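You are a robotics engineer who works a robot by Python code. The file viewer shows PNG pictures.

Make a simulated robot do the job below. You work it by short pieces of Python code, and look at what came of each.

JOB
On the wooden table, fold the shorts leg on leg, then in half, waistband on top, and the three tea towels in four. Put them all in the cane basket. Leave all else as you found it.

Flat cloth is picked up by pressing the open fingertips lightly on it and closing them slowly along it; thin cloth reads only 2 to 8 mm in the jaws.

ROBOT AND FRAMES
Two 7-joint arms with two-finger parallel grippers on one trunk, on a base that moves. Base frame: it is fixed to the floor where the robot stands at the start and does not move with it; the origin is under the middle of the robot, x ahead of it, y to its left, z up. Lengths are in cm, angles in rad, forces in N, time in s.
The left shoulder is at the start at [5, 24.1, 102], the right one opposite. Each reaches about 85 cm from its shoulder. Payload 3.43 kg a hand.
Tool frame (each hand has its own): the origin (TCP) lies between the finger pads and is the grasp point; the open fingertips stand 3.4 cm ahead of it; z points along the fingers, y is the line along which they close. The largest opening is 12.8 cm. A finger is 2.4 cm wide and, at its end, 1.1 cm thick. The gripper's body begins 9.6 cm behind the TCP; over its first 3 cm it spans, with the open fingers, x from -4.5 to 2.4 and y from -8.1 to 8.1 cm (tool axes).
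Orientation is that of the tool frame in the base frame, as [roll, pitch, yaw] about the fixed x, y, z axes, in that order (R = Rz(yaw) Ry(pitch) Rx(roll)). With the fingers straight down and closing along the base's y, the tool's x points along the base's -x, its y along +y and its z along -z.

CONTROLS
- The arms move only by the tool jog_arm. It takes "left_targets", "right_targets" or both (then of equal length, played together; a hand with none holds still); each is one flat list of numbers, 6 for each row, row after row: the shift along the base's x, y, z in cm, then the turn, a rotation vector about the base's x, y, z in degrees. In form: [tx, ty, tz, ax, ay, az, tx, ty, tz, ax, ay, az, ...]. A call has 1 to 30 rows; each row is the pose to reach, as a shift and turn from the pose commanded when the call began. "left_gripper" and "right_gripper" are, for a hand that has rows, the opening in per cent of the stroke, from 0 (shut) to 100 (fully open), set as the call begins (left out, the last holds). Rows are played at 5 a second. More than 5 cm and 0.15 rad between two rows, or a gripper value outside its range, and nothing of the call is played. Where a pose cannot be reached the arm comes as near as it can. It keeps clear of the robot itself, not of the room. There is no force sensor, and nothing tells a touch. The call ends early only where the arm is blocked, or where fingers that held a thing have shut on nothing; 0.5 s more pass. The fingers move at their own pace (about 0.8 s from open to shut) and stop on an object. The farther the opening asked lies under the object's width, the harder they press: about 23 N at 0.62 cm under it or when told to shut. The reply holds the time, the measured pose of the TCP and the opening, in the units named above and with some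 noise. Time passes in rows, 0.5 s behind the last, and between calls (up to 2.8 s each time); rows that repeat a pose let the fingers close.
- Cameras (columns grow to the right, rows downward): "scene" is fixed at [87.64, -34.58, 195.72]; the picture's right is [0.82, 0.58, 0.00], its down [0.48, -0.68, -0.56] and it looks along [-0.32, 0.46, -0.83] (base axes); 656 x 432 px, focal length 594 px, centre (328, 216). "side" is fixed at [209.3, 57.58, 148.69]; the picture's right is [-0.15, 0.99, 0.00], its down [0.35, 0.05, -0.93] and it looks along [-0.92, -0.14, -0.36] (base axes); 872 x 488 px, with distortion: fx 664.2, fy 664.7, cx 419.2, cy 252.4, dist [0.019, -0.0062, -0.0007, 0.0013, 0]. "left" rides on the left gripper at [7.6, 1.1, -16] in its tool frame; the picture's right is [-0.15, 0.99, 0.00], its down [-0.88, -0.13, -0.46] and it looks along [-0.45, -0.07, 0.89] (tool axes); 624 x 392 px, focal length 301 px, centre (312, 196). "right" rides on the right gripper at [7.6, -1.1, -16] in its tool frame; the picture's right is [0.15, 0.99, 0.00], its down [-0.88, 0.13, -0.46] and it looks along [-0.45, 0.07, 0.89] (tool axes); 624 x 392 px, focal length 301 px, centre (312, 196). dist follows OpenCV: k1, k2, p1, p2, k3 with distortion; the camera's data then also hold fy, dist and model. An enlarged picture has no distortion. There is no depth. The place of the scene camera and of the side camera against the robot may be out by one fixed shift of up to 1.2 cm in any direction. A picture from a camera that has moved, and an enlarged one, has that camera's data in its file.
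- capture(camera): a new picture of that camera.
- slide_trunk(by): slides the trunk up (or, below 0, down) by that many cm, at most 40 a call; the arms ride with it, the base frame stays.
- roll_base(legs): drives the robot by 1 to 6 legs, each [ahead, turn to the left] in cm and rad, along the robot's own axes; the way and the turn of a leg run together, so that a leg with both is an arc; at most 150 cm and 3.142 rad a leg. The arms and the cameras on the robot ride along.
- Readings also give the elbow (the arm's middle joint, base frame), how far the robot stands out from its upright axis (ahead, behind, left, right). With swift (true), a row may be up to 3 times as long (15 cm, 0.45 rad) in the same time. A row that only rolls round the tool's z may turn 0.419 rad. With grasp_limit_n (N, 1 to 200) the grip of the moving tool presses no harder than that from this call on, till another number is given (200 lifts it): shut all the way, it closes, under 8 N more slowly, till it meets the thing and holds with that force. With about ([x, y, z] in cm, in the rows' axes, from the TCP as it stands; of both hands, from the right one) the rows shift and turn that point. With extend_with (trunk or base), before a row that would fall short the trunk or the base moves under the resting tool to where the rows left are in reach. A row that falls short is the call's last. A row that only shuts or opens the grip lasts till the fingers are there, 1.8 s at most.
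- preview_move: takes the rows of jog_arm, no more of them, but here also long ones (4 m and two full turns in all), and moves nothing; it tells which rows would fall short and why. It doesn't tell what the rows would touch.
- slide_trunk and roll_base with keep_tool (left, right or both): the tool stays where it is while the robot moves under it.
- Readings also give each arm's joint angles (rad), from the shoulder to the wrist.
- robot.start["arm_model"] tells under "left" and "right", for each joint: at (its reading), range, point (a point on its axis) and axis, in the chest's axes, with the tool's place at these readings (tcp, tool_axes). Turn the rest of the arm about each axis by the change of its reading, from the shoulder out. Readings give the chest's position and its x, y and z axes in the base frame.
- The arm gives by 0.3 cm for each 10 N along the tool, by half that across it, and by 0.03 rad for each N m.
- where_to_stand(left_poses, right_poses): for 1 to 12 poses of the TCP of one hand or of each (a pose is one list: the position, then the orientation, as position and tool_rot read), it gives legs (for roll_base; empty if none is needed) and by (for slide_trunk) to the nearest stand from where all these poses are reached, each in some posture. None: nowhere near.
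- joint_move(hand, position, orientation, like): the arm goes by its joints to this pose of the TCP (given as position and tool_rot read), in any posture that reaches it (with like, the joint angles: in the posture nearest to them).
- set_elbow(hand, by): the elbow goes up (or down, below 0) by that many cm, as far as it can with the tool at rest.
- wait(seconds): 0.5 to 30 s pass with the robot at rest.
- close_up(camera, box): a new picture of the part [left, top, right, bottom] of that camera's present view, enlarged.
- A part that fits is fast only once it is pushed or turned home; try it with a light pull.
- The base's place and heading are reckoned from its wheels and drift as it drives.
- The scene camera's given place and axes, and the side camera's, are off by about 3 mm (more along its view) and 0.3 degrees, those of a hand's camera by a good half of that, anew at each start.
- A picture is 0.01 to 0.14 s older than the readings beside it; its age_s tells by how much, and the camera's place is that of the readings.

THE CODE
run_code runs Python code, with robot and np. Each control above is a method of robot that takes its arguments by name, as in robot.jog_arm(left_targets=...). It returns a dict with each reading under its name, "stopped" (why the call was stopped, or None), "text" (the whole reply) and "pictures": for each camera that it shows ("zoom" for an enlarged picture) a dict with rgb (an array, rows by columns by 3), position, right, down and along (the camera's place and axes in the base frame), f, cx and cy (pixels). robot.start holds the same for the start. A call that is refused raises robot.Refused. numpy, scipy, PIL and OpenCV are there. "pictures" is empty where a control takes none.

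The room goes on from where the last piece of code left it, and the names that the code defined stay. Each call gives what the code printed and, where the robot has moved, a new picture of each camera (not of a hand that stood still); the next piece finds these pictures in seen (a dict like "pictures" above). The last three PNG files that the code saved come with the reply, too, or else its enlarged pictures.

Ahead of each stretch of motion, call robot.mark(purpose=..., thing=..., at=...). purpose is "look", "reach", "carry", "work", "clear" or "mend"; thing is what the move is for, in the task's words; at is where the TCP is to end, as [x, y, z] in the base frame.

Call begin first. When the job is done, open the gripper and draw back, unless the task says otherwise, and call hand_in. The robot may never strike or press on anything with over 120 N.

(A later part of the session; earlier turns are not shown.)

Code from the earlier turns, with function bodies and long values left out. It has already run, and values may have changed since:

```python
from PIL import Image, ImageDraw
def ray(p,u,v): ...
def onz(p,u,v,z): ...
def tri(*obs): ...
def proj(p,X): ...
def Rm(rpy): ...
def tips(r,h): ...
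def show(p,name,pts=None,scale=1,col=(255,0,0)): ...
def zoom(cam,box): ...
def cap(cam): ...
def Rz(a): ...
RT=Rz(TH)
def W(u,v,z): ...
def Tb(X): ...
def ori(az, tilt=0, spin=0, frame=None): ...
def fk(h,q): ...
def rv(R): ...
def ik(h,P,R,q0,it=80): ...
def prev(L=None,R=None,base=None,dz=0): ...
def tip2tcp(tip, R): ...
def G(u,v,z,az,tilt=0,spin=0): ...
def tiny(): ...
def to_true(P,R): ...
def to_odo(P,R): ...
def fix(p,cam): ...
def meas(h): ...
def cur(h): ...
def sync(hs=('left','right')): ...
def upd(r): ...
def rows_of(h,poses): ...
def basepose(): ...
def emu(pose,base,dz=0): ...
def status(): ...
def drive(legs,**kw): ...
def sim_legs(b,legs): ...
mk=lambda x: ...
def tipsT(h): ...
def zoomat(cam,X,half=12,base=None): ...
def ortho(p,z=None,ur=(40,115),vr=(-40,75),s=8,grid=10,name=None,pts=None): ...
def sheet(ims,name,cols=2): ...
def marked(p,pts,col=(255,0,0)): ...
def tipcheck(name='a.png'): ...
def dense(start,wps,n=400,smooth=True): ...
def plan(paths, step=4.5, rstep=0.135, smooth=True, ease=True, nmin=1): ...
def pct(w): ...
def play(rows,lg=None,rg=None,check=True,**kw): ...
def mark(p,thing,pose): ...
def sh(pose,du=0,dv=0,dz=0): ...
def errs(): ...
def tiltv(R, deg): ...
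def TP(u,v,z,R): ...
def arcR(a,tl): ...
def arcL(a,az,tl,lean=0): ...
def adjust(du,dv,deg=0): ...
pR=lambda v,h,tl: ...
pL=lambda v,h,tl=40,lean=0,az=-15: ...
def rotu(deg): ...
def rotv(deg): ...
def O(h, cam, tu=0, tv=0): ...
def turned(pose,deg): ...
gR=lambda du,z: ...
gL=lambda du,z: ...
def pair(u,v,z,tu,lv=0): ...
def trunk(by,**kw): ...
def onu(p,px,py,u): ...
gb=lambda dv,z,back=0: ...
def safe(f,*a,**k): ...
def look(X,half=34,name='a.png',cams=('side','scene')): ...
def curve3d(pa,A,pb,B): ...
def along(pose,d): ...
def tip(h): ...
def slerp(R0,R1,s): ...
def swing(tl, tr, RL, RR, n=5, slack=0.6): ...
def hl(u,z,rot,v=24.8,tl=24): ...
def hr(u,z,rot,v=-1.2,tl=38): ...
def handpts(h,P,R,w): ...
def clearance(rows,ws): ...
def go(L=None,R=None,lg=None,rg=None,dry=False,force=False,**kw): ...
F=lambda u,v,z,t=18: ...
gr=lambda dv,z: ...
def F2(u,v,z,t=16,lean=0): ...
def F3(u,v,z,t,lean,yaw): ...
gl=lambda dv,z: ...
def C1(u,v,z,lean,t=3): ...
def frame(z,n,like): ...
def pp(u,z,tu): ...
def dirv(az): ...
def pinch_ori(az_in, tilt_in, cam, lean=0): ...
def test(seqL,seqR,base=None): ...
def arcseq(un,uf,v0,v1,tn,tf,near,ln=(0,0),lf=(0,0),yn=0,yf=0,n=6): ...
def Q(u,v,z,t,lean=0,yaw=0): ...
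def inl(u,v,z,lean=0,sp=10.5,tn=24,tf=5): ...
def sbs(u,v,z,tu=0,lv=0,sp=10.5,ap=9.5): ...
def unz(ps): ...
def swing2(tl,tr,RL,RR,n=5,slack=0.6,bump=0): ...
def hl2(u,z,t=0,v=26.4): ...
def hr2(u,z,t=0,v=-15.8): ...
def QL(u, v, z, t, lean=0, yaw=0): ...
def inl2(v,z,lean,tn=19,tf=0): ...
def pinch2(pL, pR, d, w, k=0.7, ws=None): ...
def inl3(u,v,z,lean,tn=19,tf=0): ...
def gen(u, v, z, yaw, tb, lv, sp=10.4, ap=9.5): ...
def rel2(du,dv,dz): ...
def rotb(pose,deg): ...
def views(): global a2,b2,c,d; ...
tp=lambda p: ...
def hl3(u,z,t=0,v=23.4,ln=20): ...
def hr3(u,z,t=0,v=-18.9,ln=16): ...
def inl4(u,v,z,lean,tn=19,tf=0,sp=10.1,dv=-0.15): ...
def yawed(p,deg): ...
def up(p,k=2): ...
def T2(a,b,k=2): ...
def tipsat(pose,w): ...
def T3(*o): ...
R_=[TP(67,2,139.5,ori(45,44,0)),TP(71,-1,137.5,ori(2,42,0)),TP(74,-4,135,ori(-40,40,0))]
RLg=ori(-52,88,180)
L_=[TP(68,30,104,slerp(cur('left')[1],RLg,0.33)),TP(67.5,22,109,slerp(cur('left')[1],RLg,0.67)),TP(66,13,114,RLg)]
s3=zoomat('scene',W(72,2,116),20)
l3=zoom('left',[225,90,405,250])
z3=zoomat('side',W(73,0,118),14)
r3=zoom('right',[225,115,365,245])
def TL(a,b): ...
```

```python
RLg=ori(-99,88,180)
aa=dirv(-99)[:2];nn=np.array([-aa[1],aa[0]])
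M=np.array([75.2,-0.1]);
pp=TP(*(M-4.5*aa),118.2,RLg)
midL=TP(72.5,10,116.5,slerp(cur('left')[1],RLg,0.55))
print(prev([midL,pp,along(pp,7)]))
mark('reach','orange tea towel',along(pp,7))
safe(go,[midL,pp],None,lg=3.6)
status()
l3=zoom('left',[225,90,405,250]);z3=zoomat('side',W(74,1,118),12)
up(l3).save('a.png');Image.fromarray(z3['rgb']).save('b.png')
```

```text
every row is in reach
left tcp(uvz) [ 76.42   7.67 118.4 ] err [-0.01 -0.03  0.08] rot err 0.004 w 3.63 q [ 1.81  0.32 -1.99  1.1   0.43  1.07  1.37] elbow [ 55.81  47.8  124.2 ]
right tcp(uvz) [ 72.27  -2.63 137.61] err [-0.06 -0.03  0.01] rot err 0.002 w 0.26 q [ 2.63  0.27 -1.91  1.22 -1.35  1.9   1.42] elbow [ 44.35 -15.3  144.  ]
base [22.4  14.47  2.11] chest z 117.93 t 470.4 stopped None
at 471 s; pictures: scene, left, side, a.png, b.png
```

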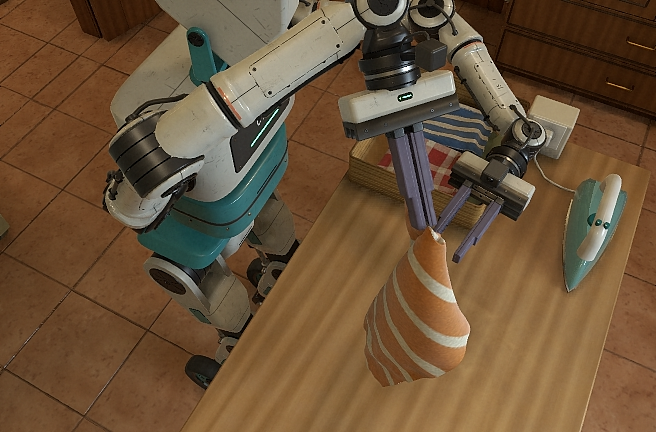

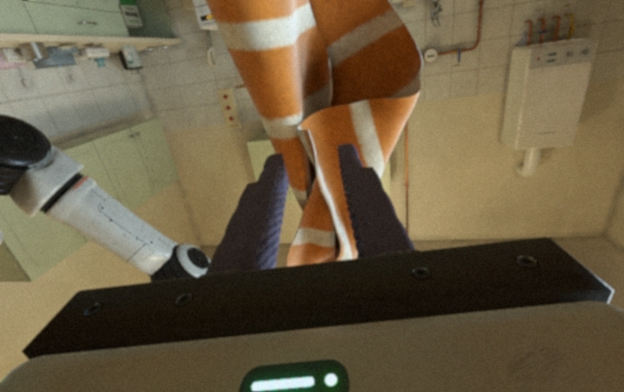

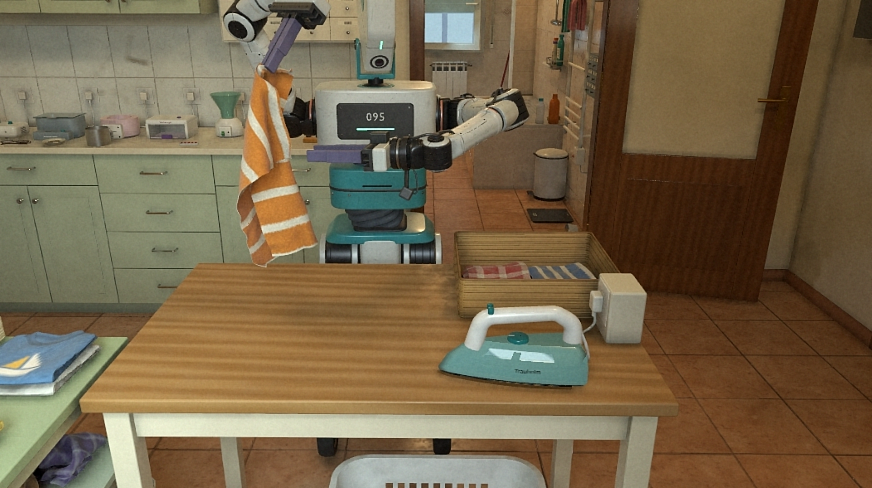

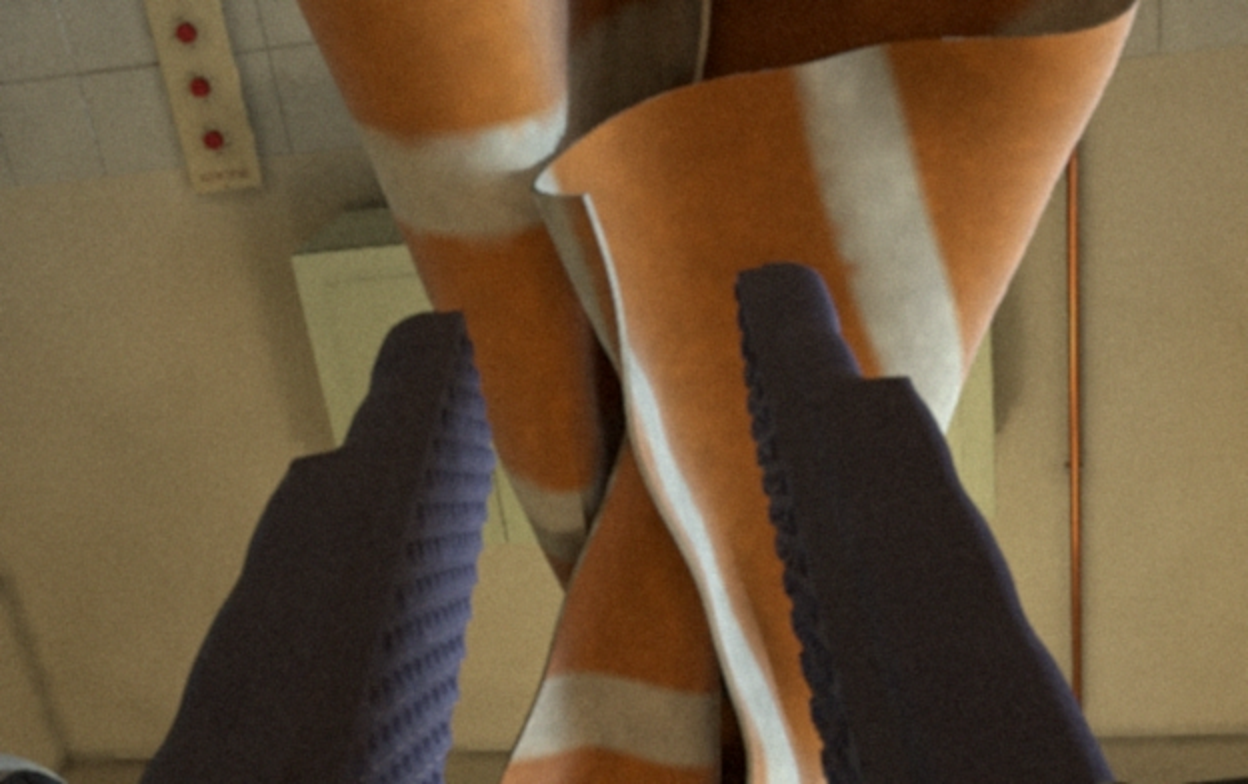

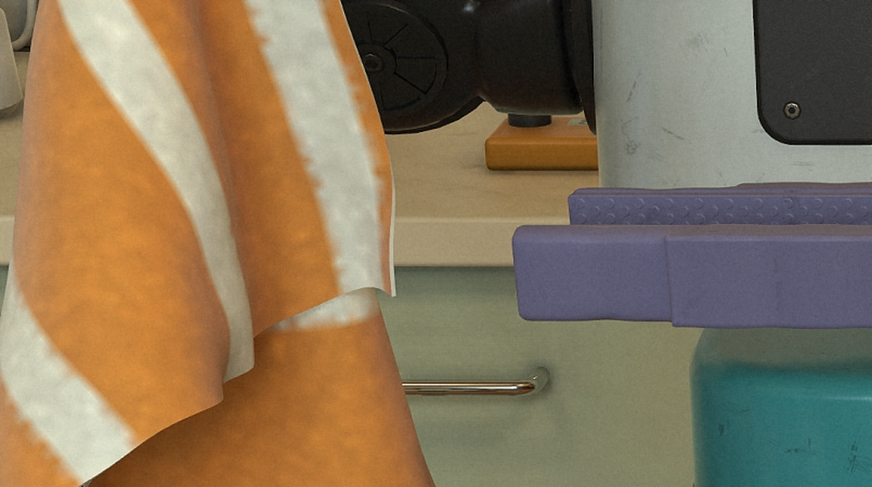

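```python
def intool(X,h='left'):
    P,R=meas(h);q=R.T@(np.asarray(X)-P);q[2]-=3.4;return q.round(2)
X,e=tri((l3,586/2,195/2),(z3,395,296));print('M',Tb(X),e,intool(X))
X,e=tri((l3,537/2,188/2),(z3,350,295));print('bend',Tb(X),e,intool(X))
for q in curve3d(l3,np.array([(586,195),(605,250),(622,330),(560,196),(537,185),(560,150),(620,110),(700,82),(795,65)])/2,z3,[(375,80),(388,150),(395,200),(395,296),(372,288),(340,298),(300,315),(256,336),(254,368)]): print(q.round(2),intool(W(*q[:3])))
for q in curve3d(l3,np.array([(420,135),(470,133),(520,120),(560,100)])/2,z3,[(380,312),(370,322),(330,327),(280,331)]): print('roll',q.round(2),intool(W(*q[:3])))
print(RT.T@meas('left')[1])
```

```text
M [ 75.    -0.1  116.71] [0.08, 0.08] [ 1.43 -0.16  4.54]
bend [ 73.91  -1.52 116.65] [0.1, 0.1] [ 1.44 -1.02  6.12]
[ 74.82  -1.05 116.86   0.  ] [ 1.25 -0.19  5.51]
[ 75.23   0.02 117.56   0.02] [0.59 0.04 4.36]
[ 75.34   0.14 118.91   0.02] [-0.76  0.13  4.18]
[ 74.38  -1.   116.81   0.  ] [ 1.3  -0.63  5.53]
[ 73.94  -1.28 116.65   0.  ] [ 1.45 -1.02  5.88]
[ 74.2   -2.33 116.3    0.  ] [ 1.76 -0.6   6.89]
[ 75.16  -3.46 115.92   0.  ] [2.11 0.53 7.86]
[ 76.64  -3.64 115.64   0.  ] [2.39 2.02 7.81]
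[ 78.36  -3.29 115.54   0.08] [2.52 3.66 7.2 ]
roll [ 72.06  -1.24 115.57   0.  ] [ 2.52 -2.89  6.18]
roll [ 72.95  -1.2  115.63   0.  ] [ 2.46 -2.01  5.99]
roll [ 73.67  -1.92 115.63   0.  ] [ 2.44 -1.19  6.59]
roll [ 74.12  -3.28 115.6    0.  ] [ 2.43 -0.52  7.86]
[[ 0.01  0.99 -0.16]
 [ 0.03 -0.16 -0.99]
 [-1.    0.   -0.03]]
at 471 s; pictures: none, as the robot has not moved
```

```python
pg=along(sh(cur('left'),0.1,0,-0.15),7.0)
safe(go,[pg],None,step=2.5)
l3=zoom('left',[225,90,405,250]);z3=zoomat('side',W(74,1,118),12)
up(l3).save('a.png');Image.fromarray(z3['rgb']).save('b.png')
```

```text
at 472 s; pictures: scene, left, side, a.png, b.png
```

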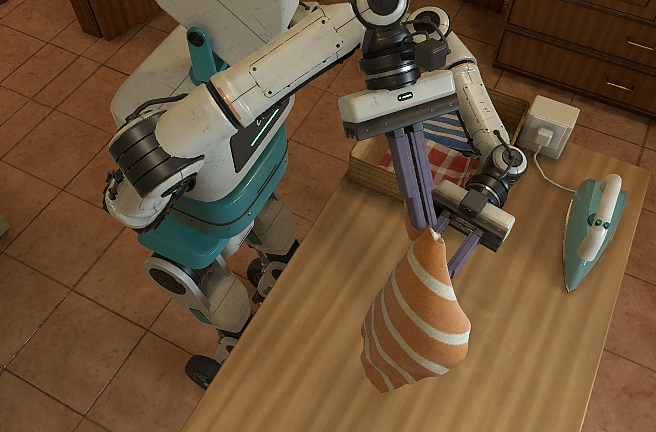

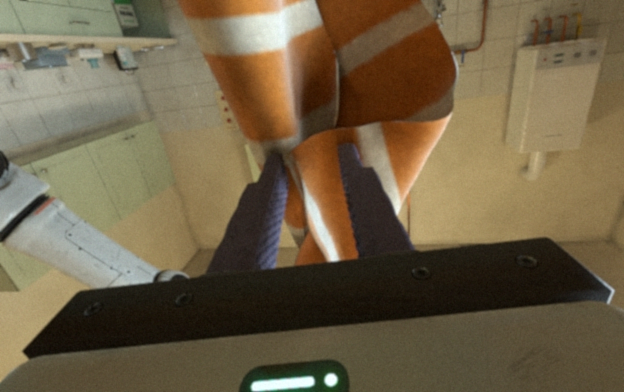

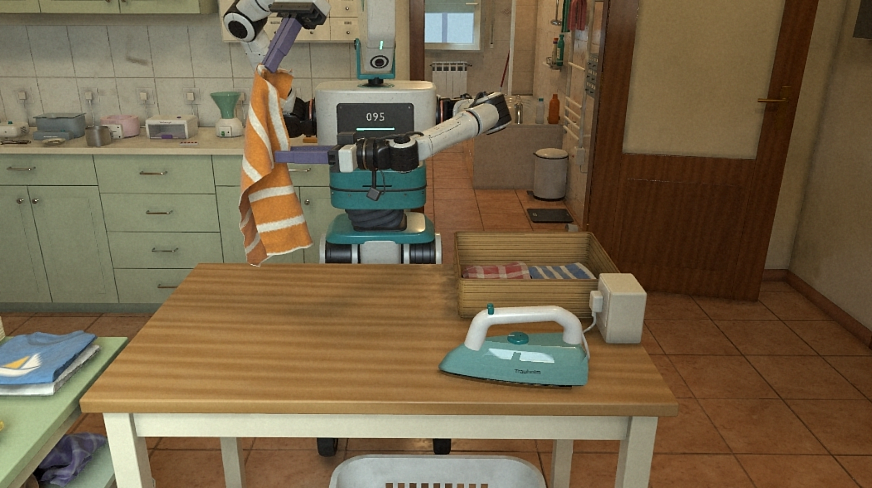

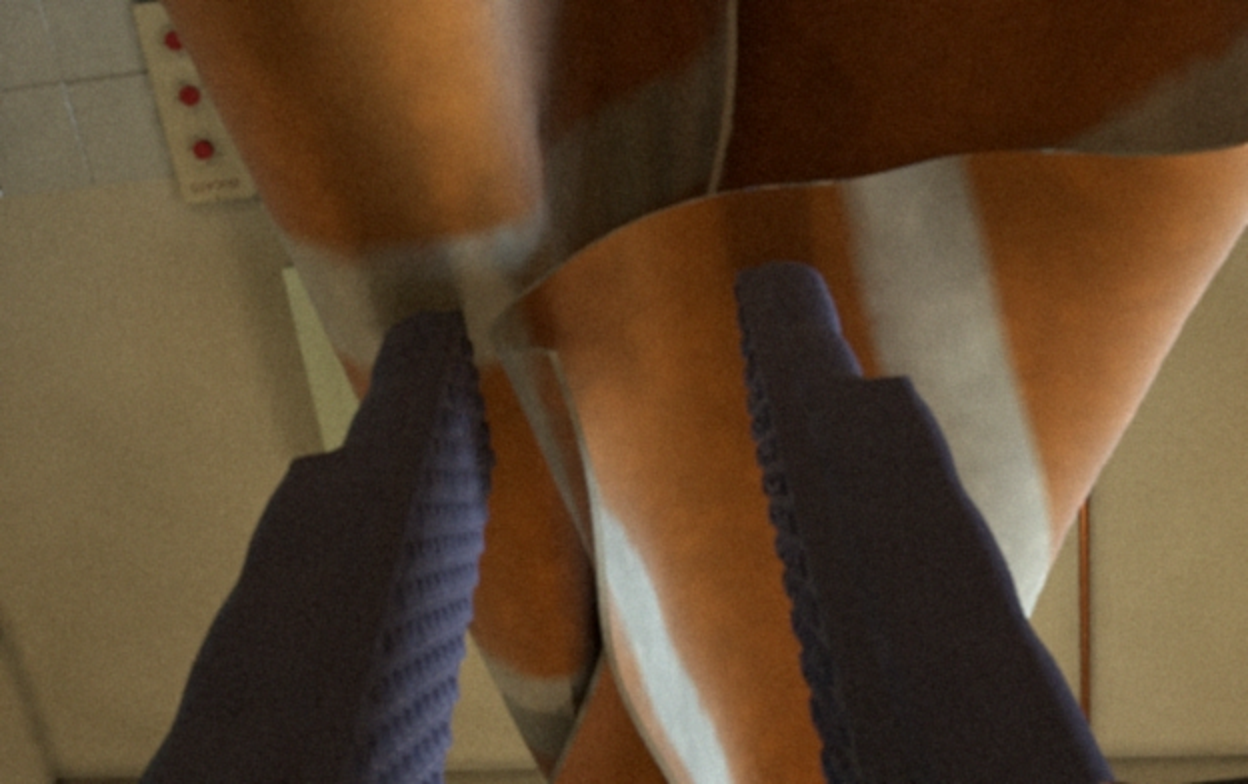

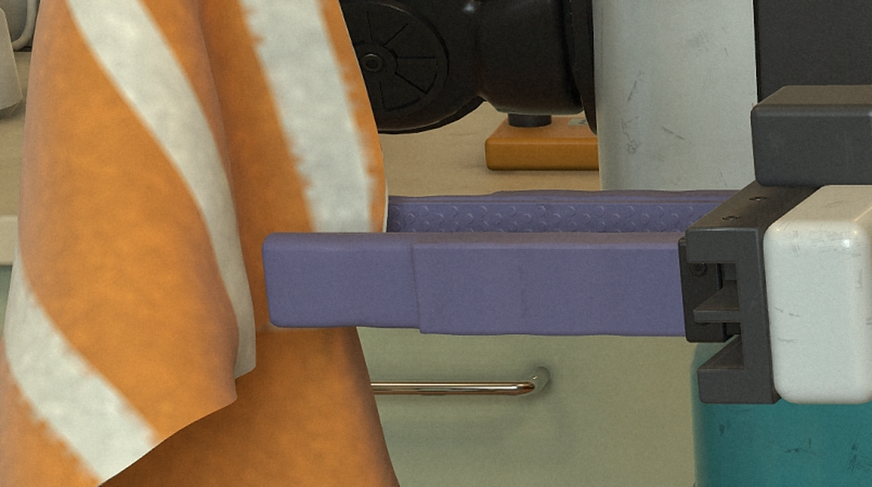

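```python
safe(go,[pg],None,lg=0,nmin=3,ease=False)
print(errs())
l3=zoom('left',[225,90,405,250]);z3=zoomat('side',W(74,1,118),12)
up(l3).save('a.png');Image.fromarray(z3['rgb']).save('b.png')
```

```text
{'left': (array([-0.  , -0.05, -0.  ]), 0.001, 0.2), 'right': (array([-0.03, -0.07, -0.01]), 0.002, 0.26)}
at 476 s; pictures: scene, left, side, a.png, b.png
```

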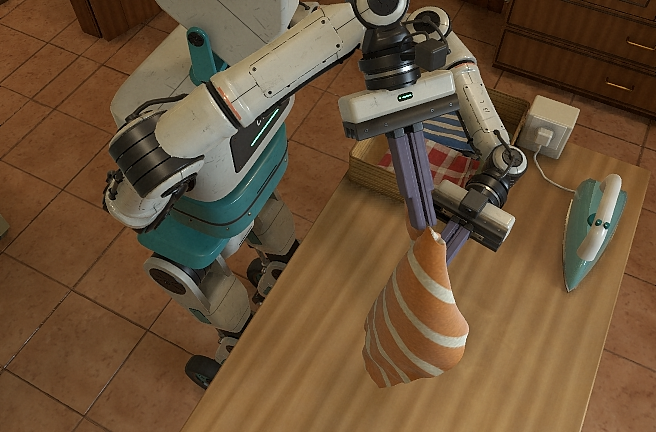

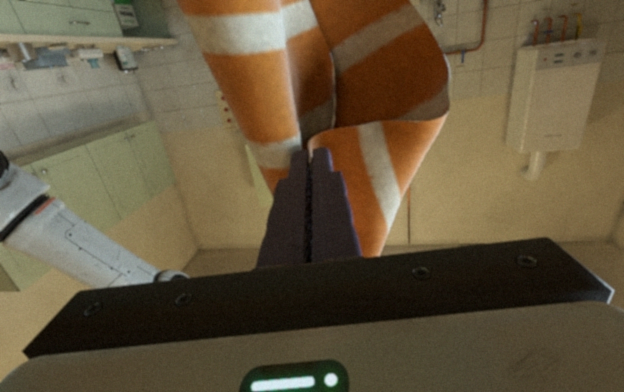

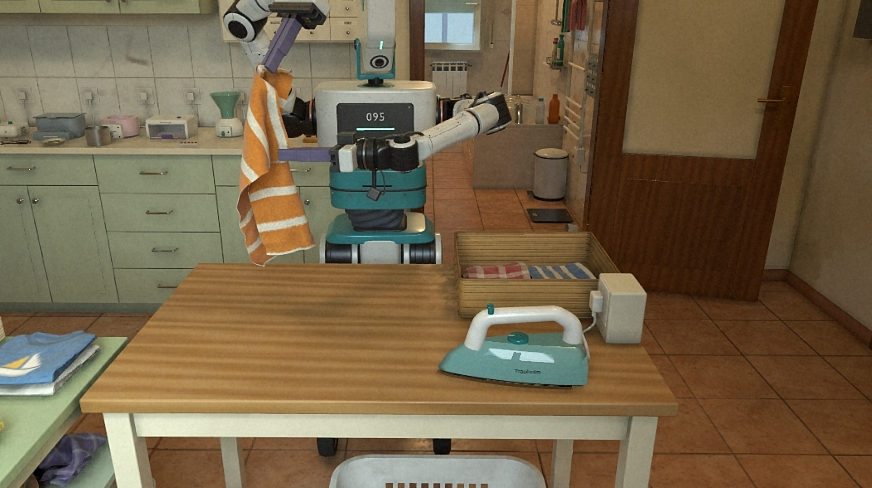

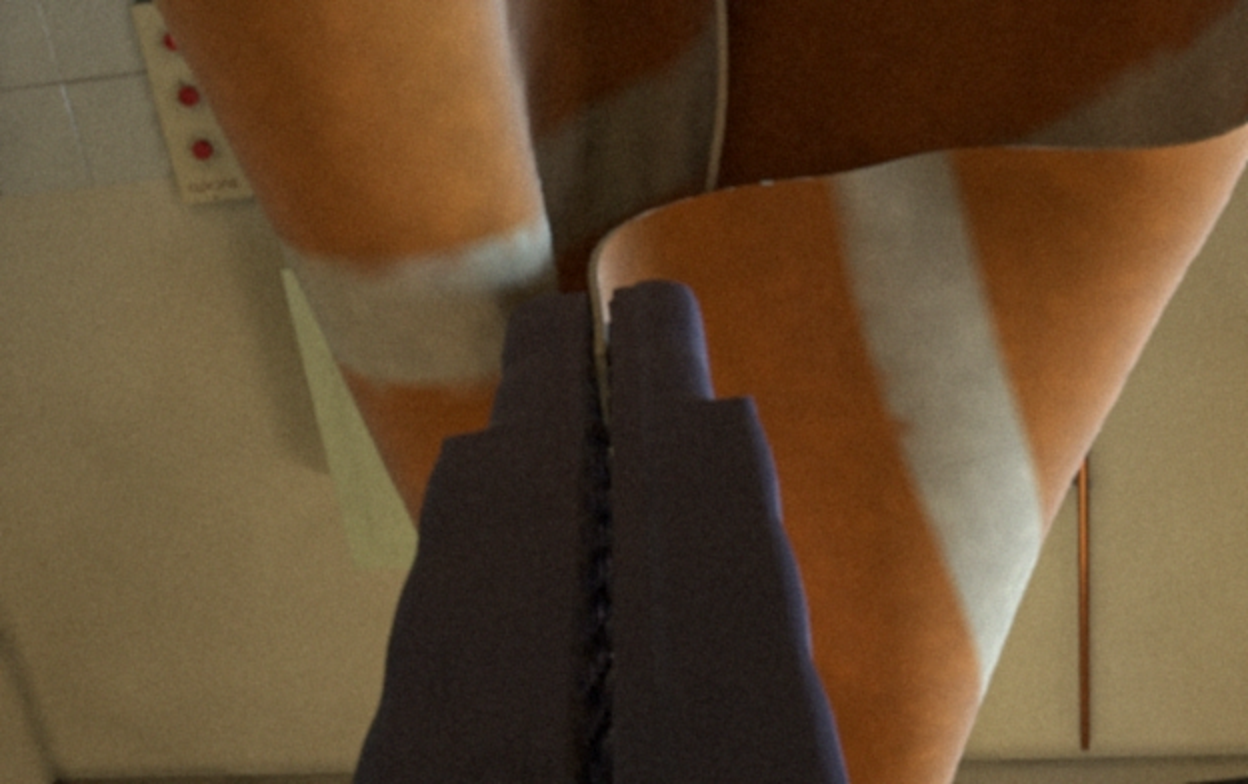

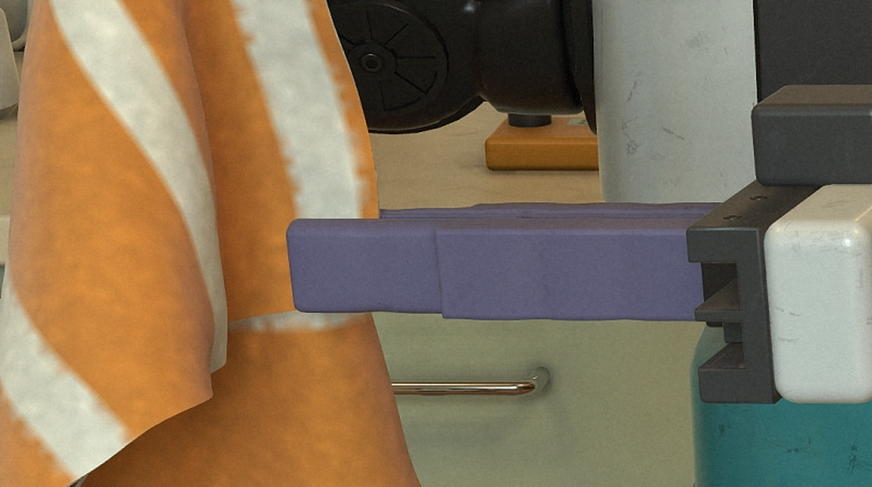

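```python
print(tip('left'),tip('right'))
RL=hl3(0,0,24,0,16)[1];RR=hr3(0,0,24,0,16)[1]
tl=np.array([60.5,24.5,127.3]);tr=np.array([60.5,4.5,127.3])
Ls,Rs=swing2(tl,tr,RL,RR,n=6,slack=1.0,bump=1.5)
# right hand: keep it tilted while its azimuth comes round
azs=[-15,10,35,58,78,90];tls=[40,38,34,28,22,16];tts=[0,2,6,11,17,24]
Rs=[TP(*Tb(p[0]+3.4*p[1][:,2]),rotv(t)@ori(a,l,0)) for p,a,l,t in zip(Rs,azs,tls,tts)]
for a,b in zip(Ls,Rs): print(Tb(a[0]+3.4*a[1][:,2]).round(1),Tb(b[0]+3.4*b[1][:,2]).round(1),Tb(b[0]-23.6*b[1][:,2]).round(1))
print(prev(Ls,Rs))
# least distance between the hands
def gap(a,b,w=(0.3,0.3)):
    X,_=handpts('left',*a,w[0]);Y,_=handpts('right',*b,w[1]);return round(float(np.linalg.norm(X[:,None]-Y[None],axis=2).min()),1)
print([gap(a,b) for a,b in zip(Ls,Rs)])
```

```text
[ 74.91  -2.57 117.81] [ 74.  -4. 135.]
[ 72.6   2.5 119.2] [ 71.7  -3.1 135.4] [ 54.9   1.4 156.1]
[ 70.2   7.4 120.8] [ 69.4  -2.1 135.2] [ 52.3  -5.  155.9]
[ 67.8  12.1 122.4] [ 67.2  -0.9 134.3] [ 52.5  -9.5 155.3]
[ 65.4  16.6 124. ] [ 64.9   0.6 132.6] [ 53.8 -10.2 154.8]
[ 62.9  20.8 125.6] [ 62.7   2.3 130.2] [ 53.4  -7.6 153.6]
[ 60.5  24.5 127.3] [ 60.5   4.5 127.3] [ 49.9  -2.9 151. ]
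every row is in reach
[14.9, 15.0, 15.7, 15.9, 16.7, 15.4]
at 477 s; pictures: scene, side
```

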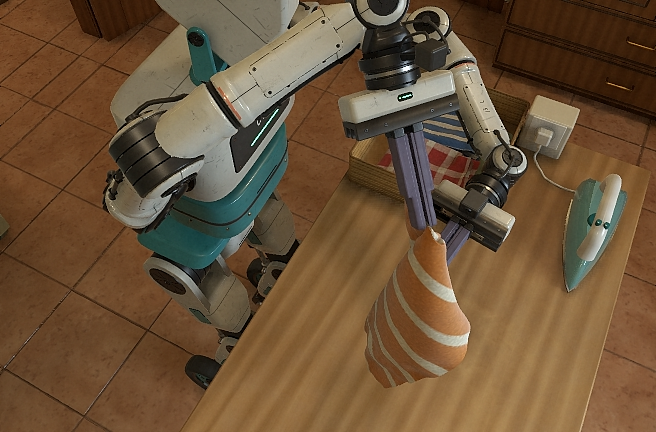

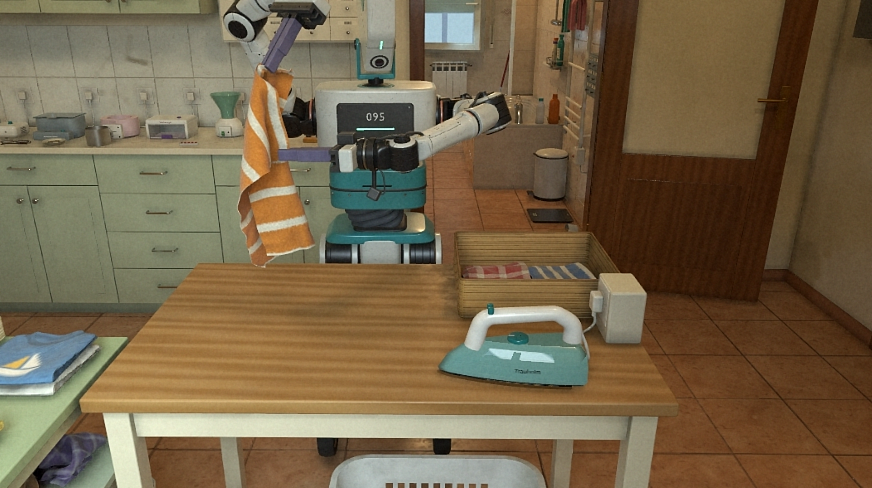

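```python
tl=np.array([60.5,24.5,127.3]);tr=np.array([60.5,5.0,127.3])
Ls,Rs=swing2(tl,tr,RL,RR,n=6,slack=0.8,bump=1.5)
Rs=[TP(*Tb(p[0]+3.4*p[1][:,2]),rotv(t)@ori(a,l,0)) for p,a,l,t in zip(Rs,azs,tls,tts)]
mark('work','orange tea towel',Ls[-1])
safe(go,Ls,Rs,rstep=0.11)
status()
z3=zoomat('side',W(60,13,106),48);z4=zoomat('side',W(60,12,124),19);s3=zoomat('scene',W(60,13,108),28)
sheet([z3,z4,s3,cap('right')],'now.png',2)
```

```text
left tcp(uvz) [ 59.23  25.44 130.3 ] err [0.06 0.   0.01] rot err 0.004 w 0.2 q [ 2.76  0.67 -1.86  1.8  -0.8   1.4   2.6 ] elbow [ 36.13  56.74 141.5 ]
right tcp(uvz) [ 59.18   3.93 130.26] err [ 0.01 -0.13 -0.03] rot err 0.006 w 0.25 q [ 2.44  0.75 -1.42  1.85 -1.01  1.65 -0.32] elbow [ 44.58 -28.48 136.6 ]
base [22.4  14.47  2.11] chest z 117.98 t 481.9 stopped None
at 482 s; pictures: scene, right, left, side, now.png
```

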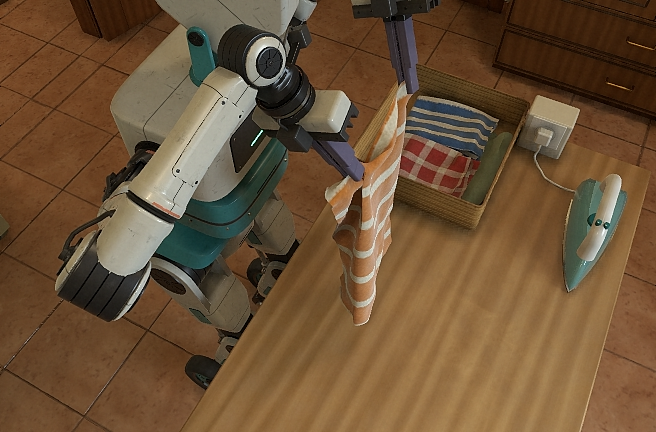

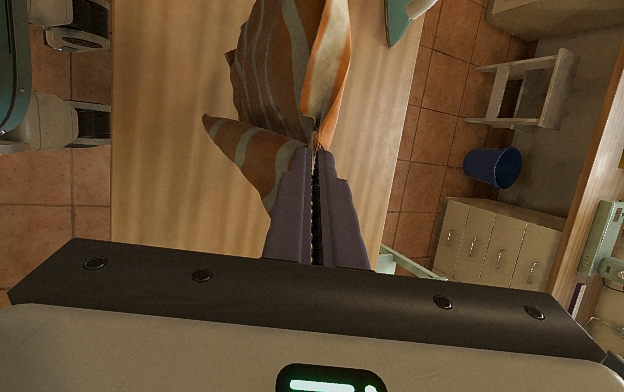

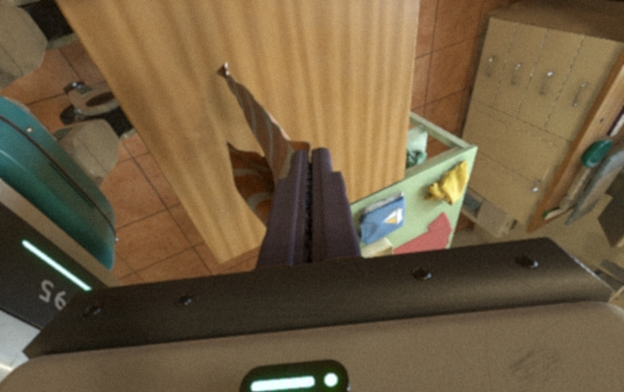

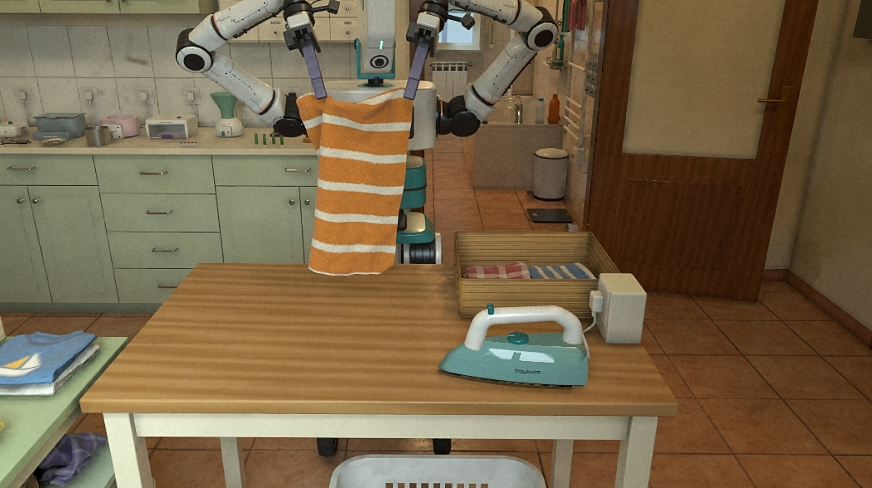

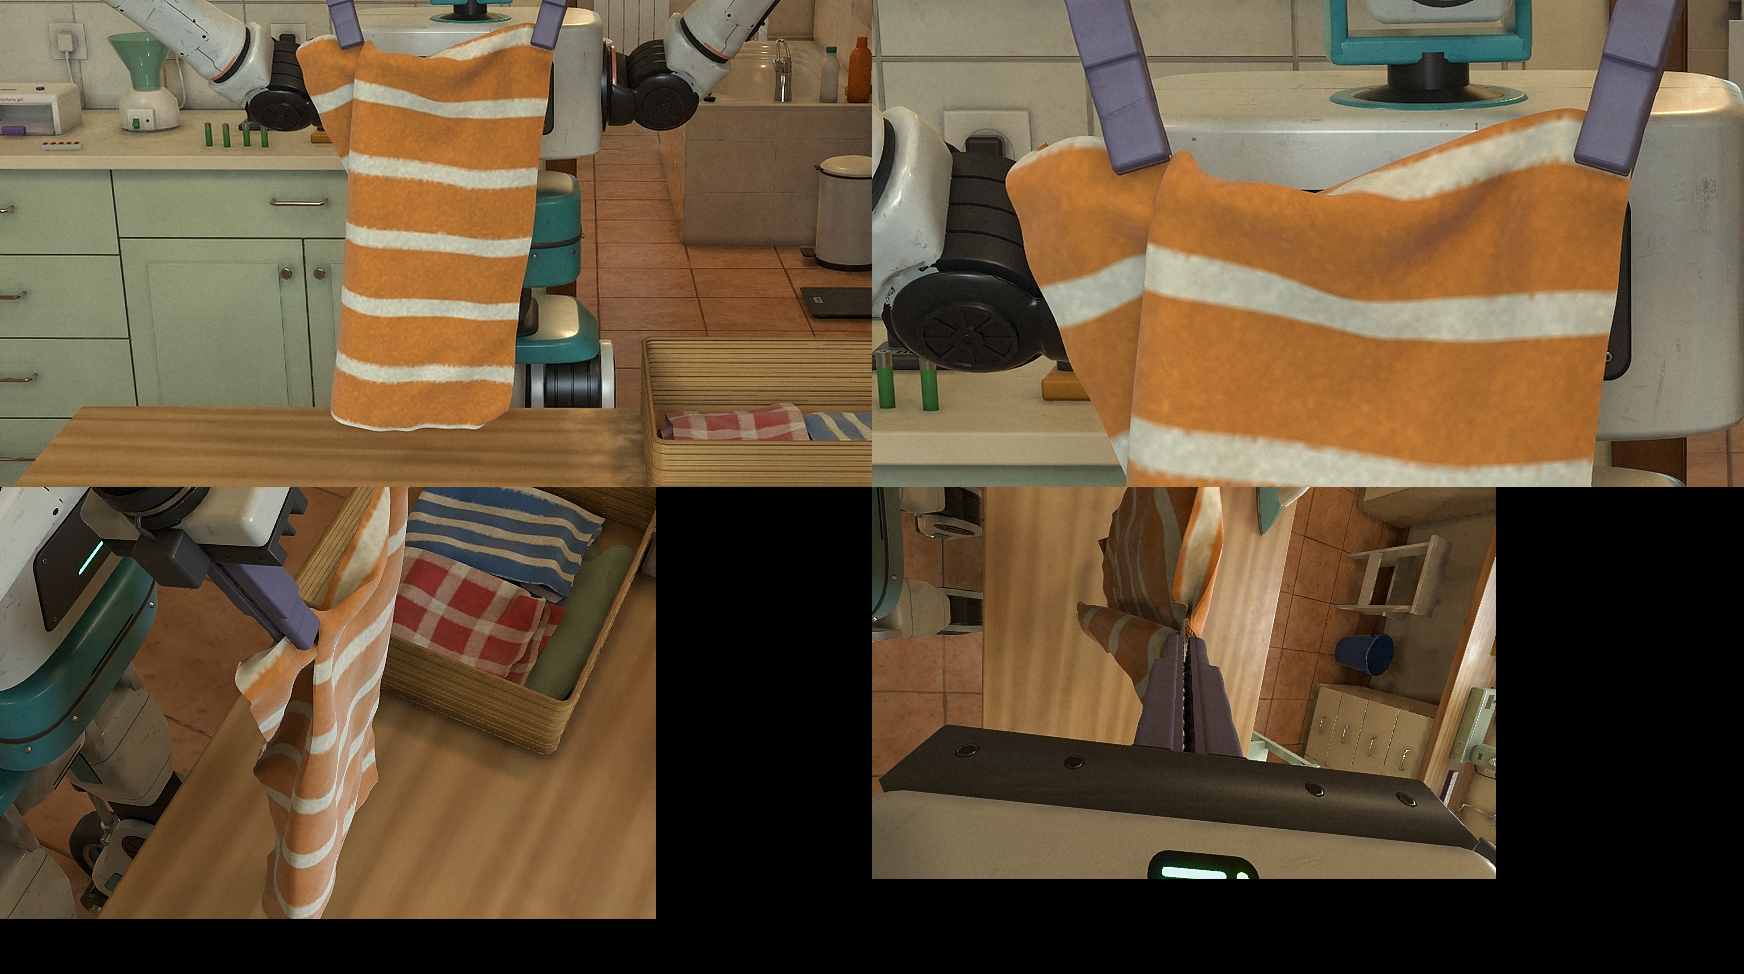

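```python
r3=zoom('right',[255,90,375,175]);up(r3).save('a.png')
s3=zoom('scene',[320,135,400,215]);up(s3).save('b.png')
r4=zoom('right',[180,0,420,220]);up(r4).save('c.png')
```

```text
at 486 s; pictures: a.png, b.png, c.png
```

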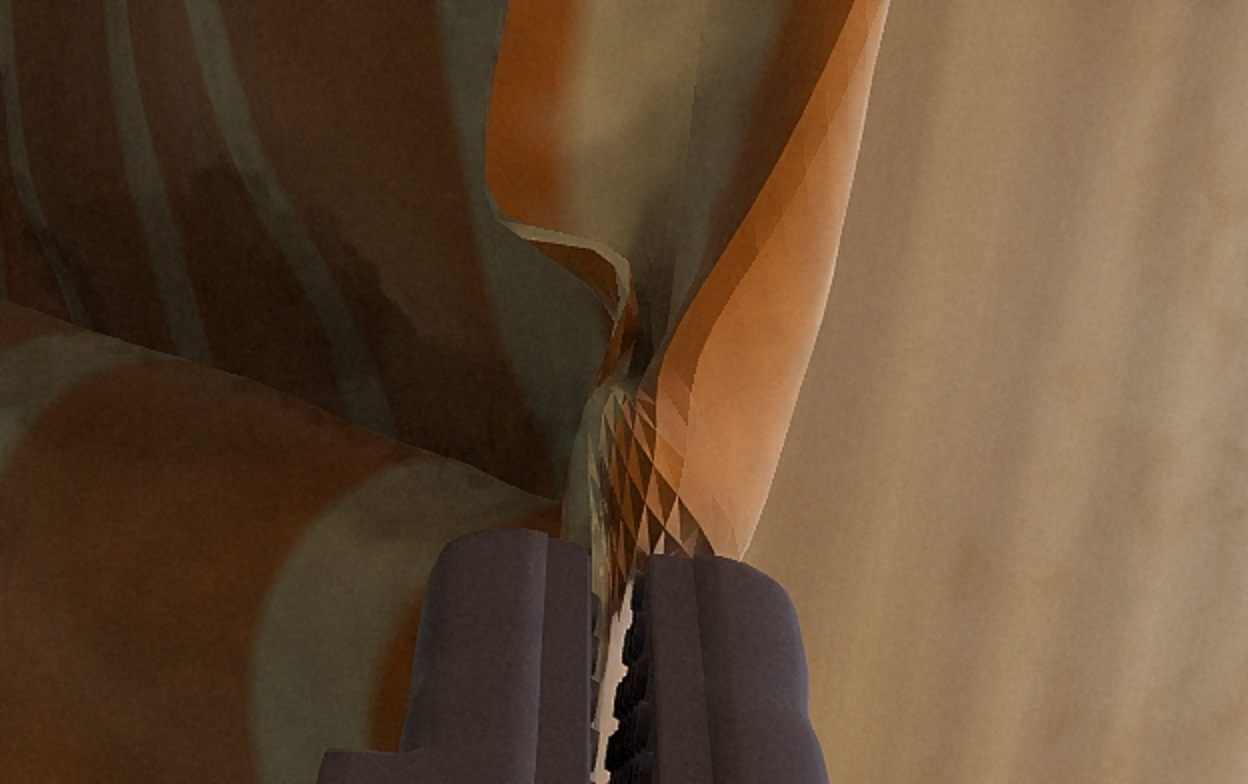

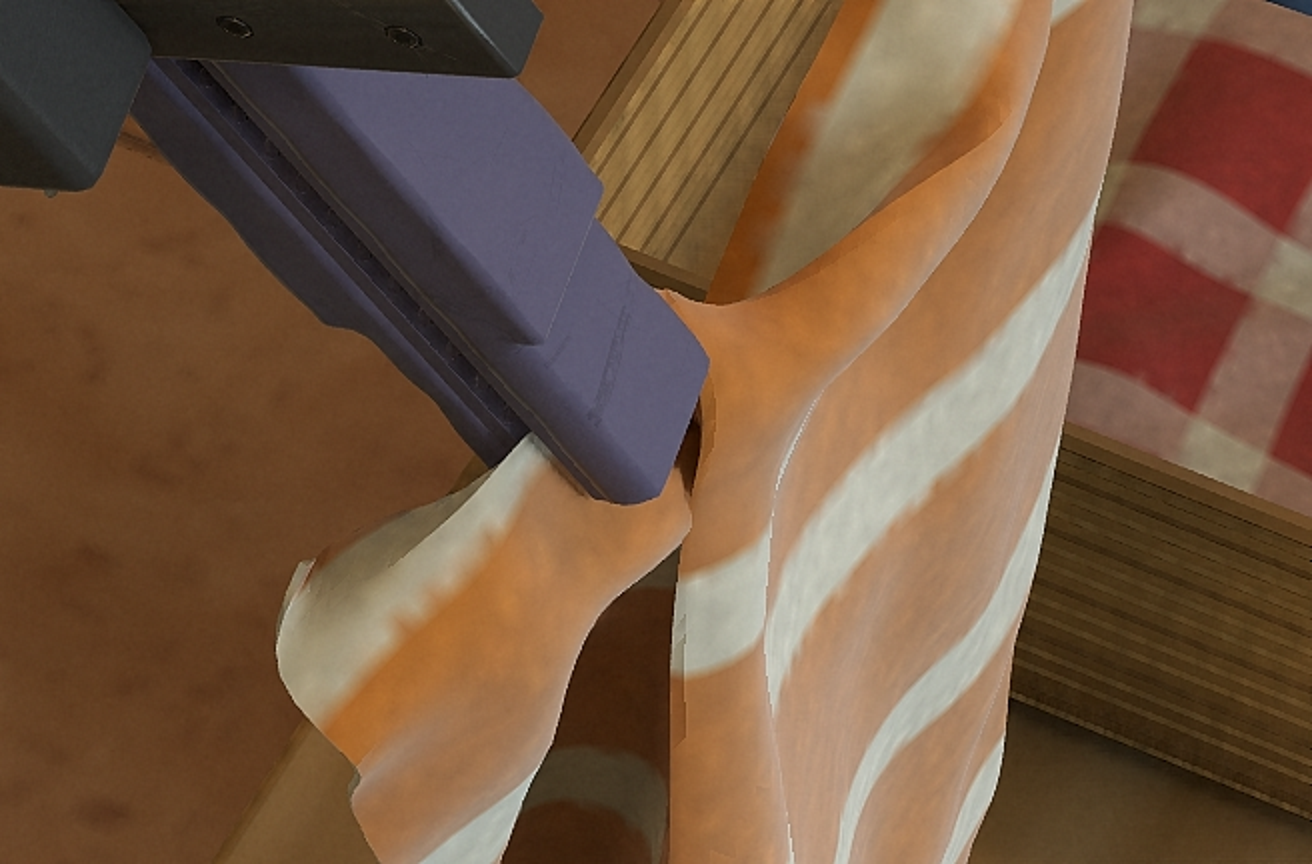

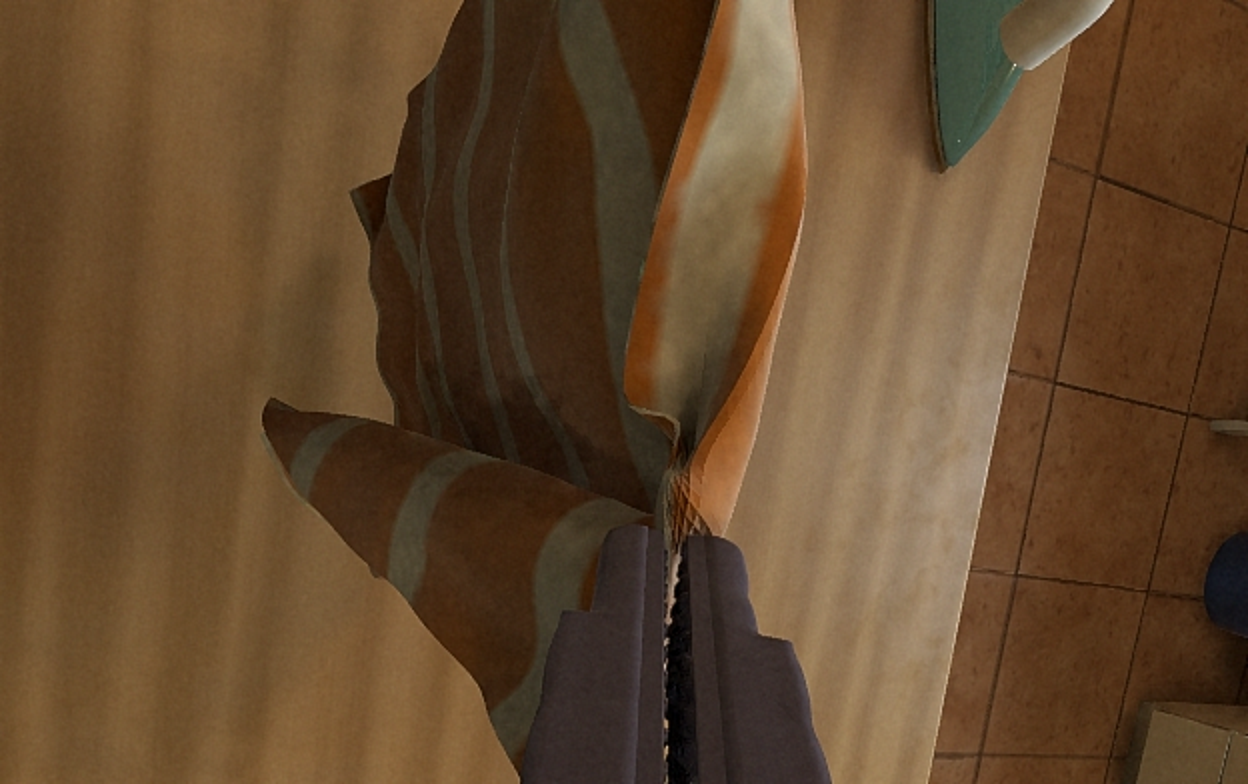

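```python
a=hl3(60.5,127.3,24,25.0,2);b=hr3(60.5,127.3,24,4.2,-7)
print(prev([a],[b]),gap(a,b))
safe(go,[a],[b],rstep=0.1)
status()
z3=zoomat('side',W(60,13,106),48);z4=zoomat('side',W(60,12,124),19);s3=zoomat('scene',W(60,13,108),28)
sheet([z3,z4,s3,cap('right')],'now.png',2)
```

```text
every row is in reach 4.5
left tcp(uvz) [ 59.18  25.1  130.47] err [ 0.06 -0.02  0.07] rot err 0.005 w 0.2 q [ 2.78  0.49 -1.85  1.71 -0.85  1.56  2.67] elbow [ 36.83  51.99 144.3 ]
right tcp(uvz) [ 59.14   4.57 130.39] err [ 0.01 -0.05  0.01] rot err 0.004 w 0.25 q [ 2.6   0.45 -1.61  1.7  -1.03  1.86 -0.26] elbow [ 43.85 -20.58 142.61]
base [22.4  14.47  2.11] chest z 118.03 t 487.2 stopped None
at 488 s; pictures: scene, right, left, side, now.png
```

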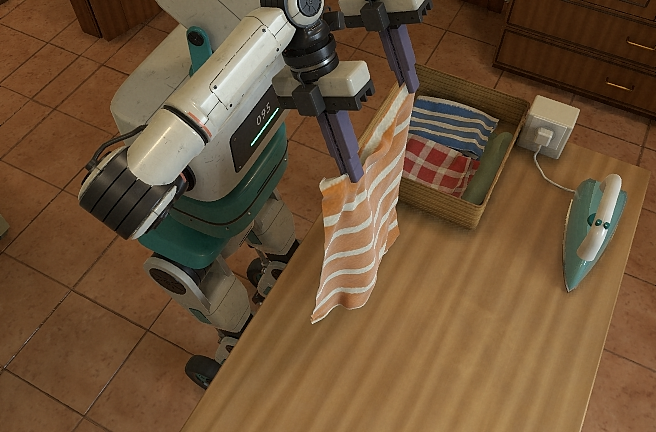

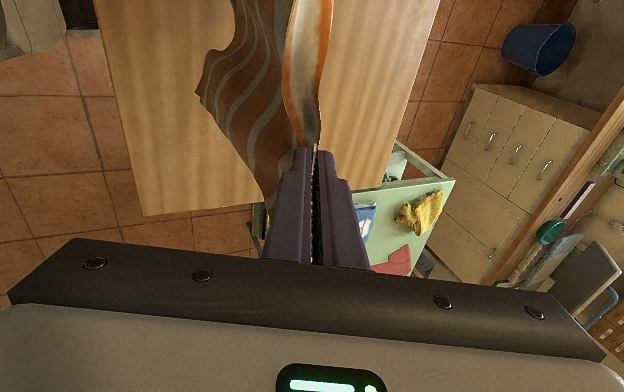

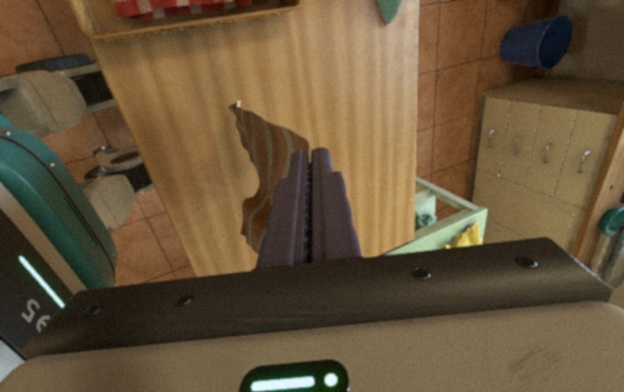

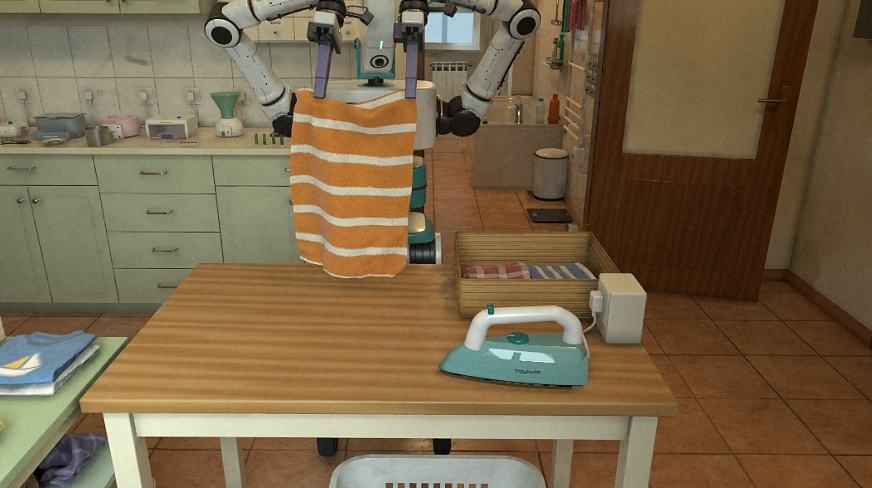

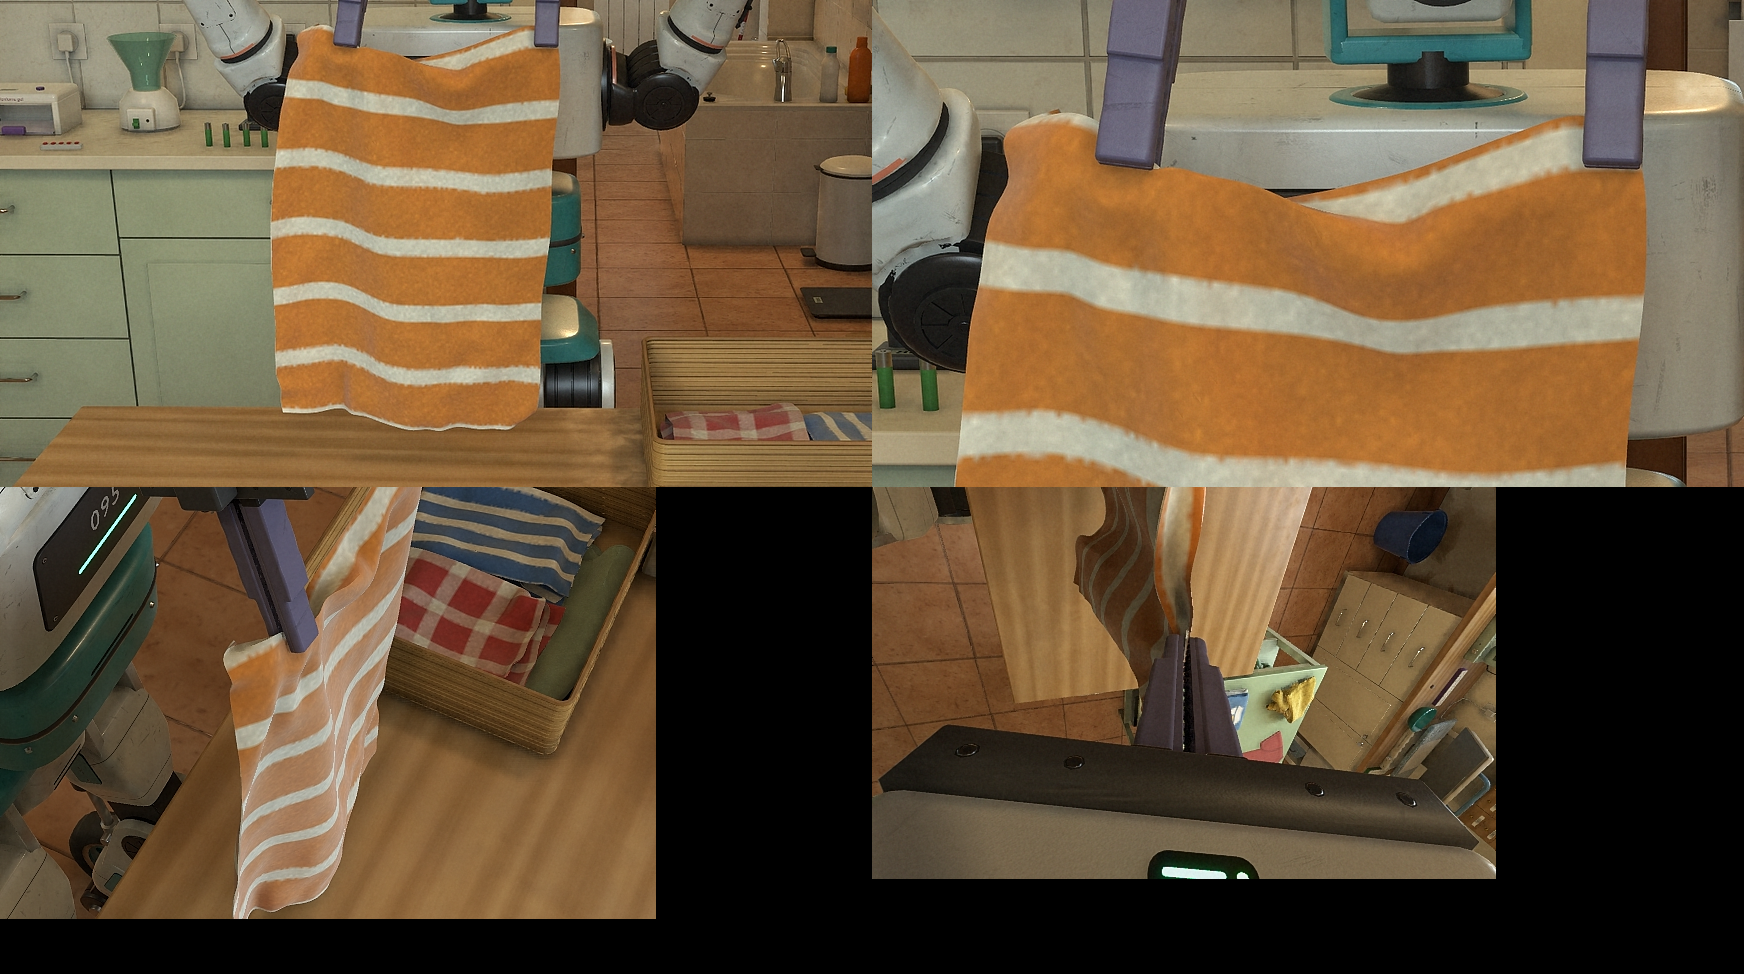

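```python
z5=zoomat('side',W(58,12,87),19);Image.fromarray(z5['rgb']).save('a.png')
l3=zoom('left',[200,70,320,170]);s5=zoomat('scene',W(58,12,88),15);r5=zoom('right',[160,0,330,150])
sheet([l3,r5,s5],'b.png',2)
```

```text
at 491 s; pictures: a.png, b.png
```

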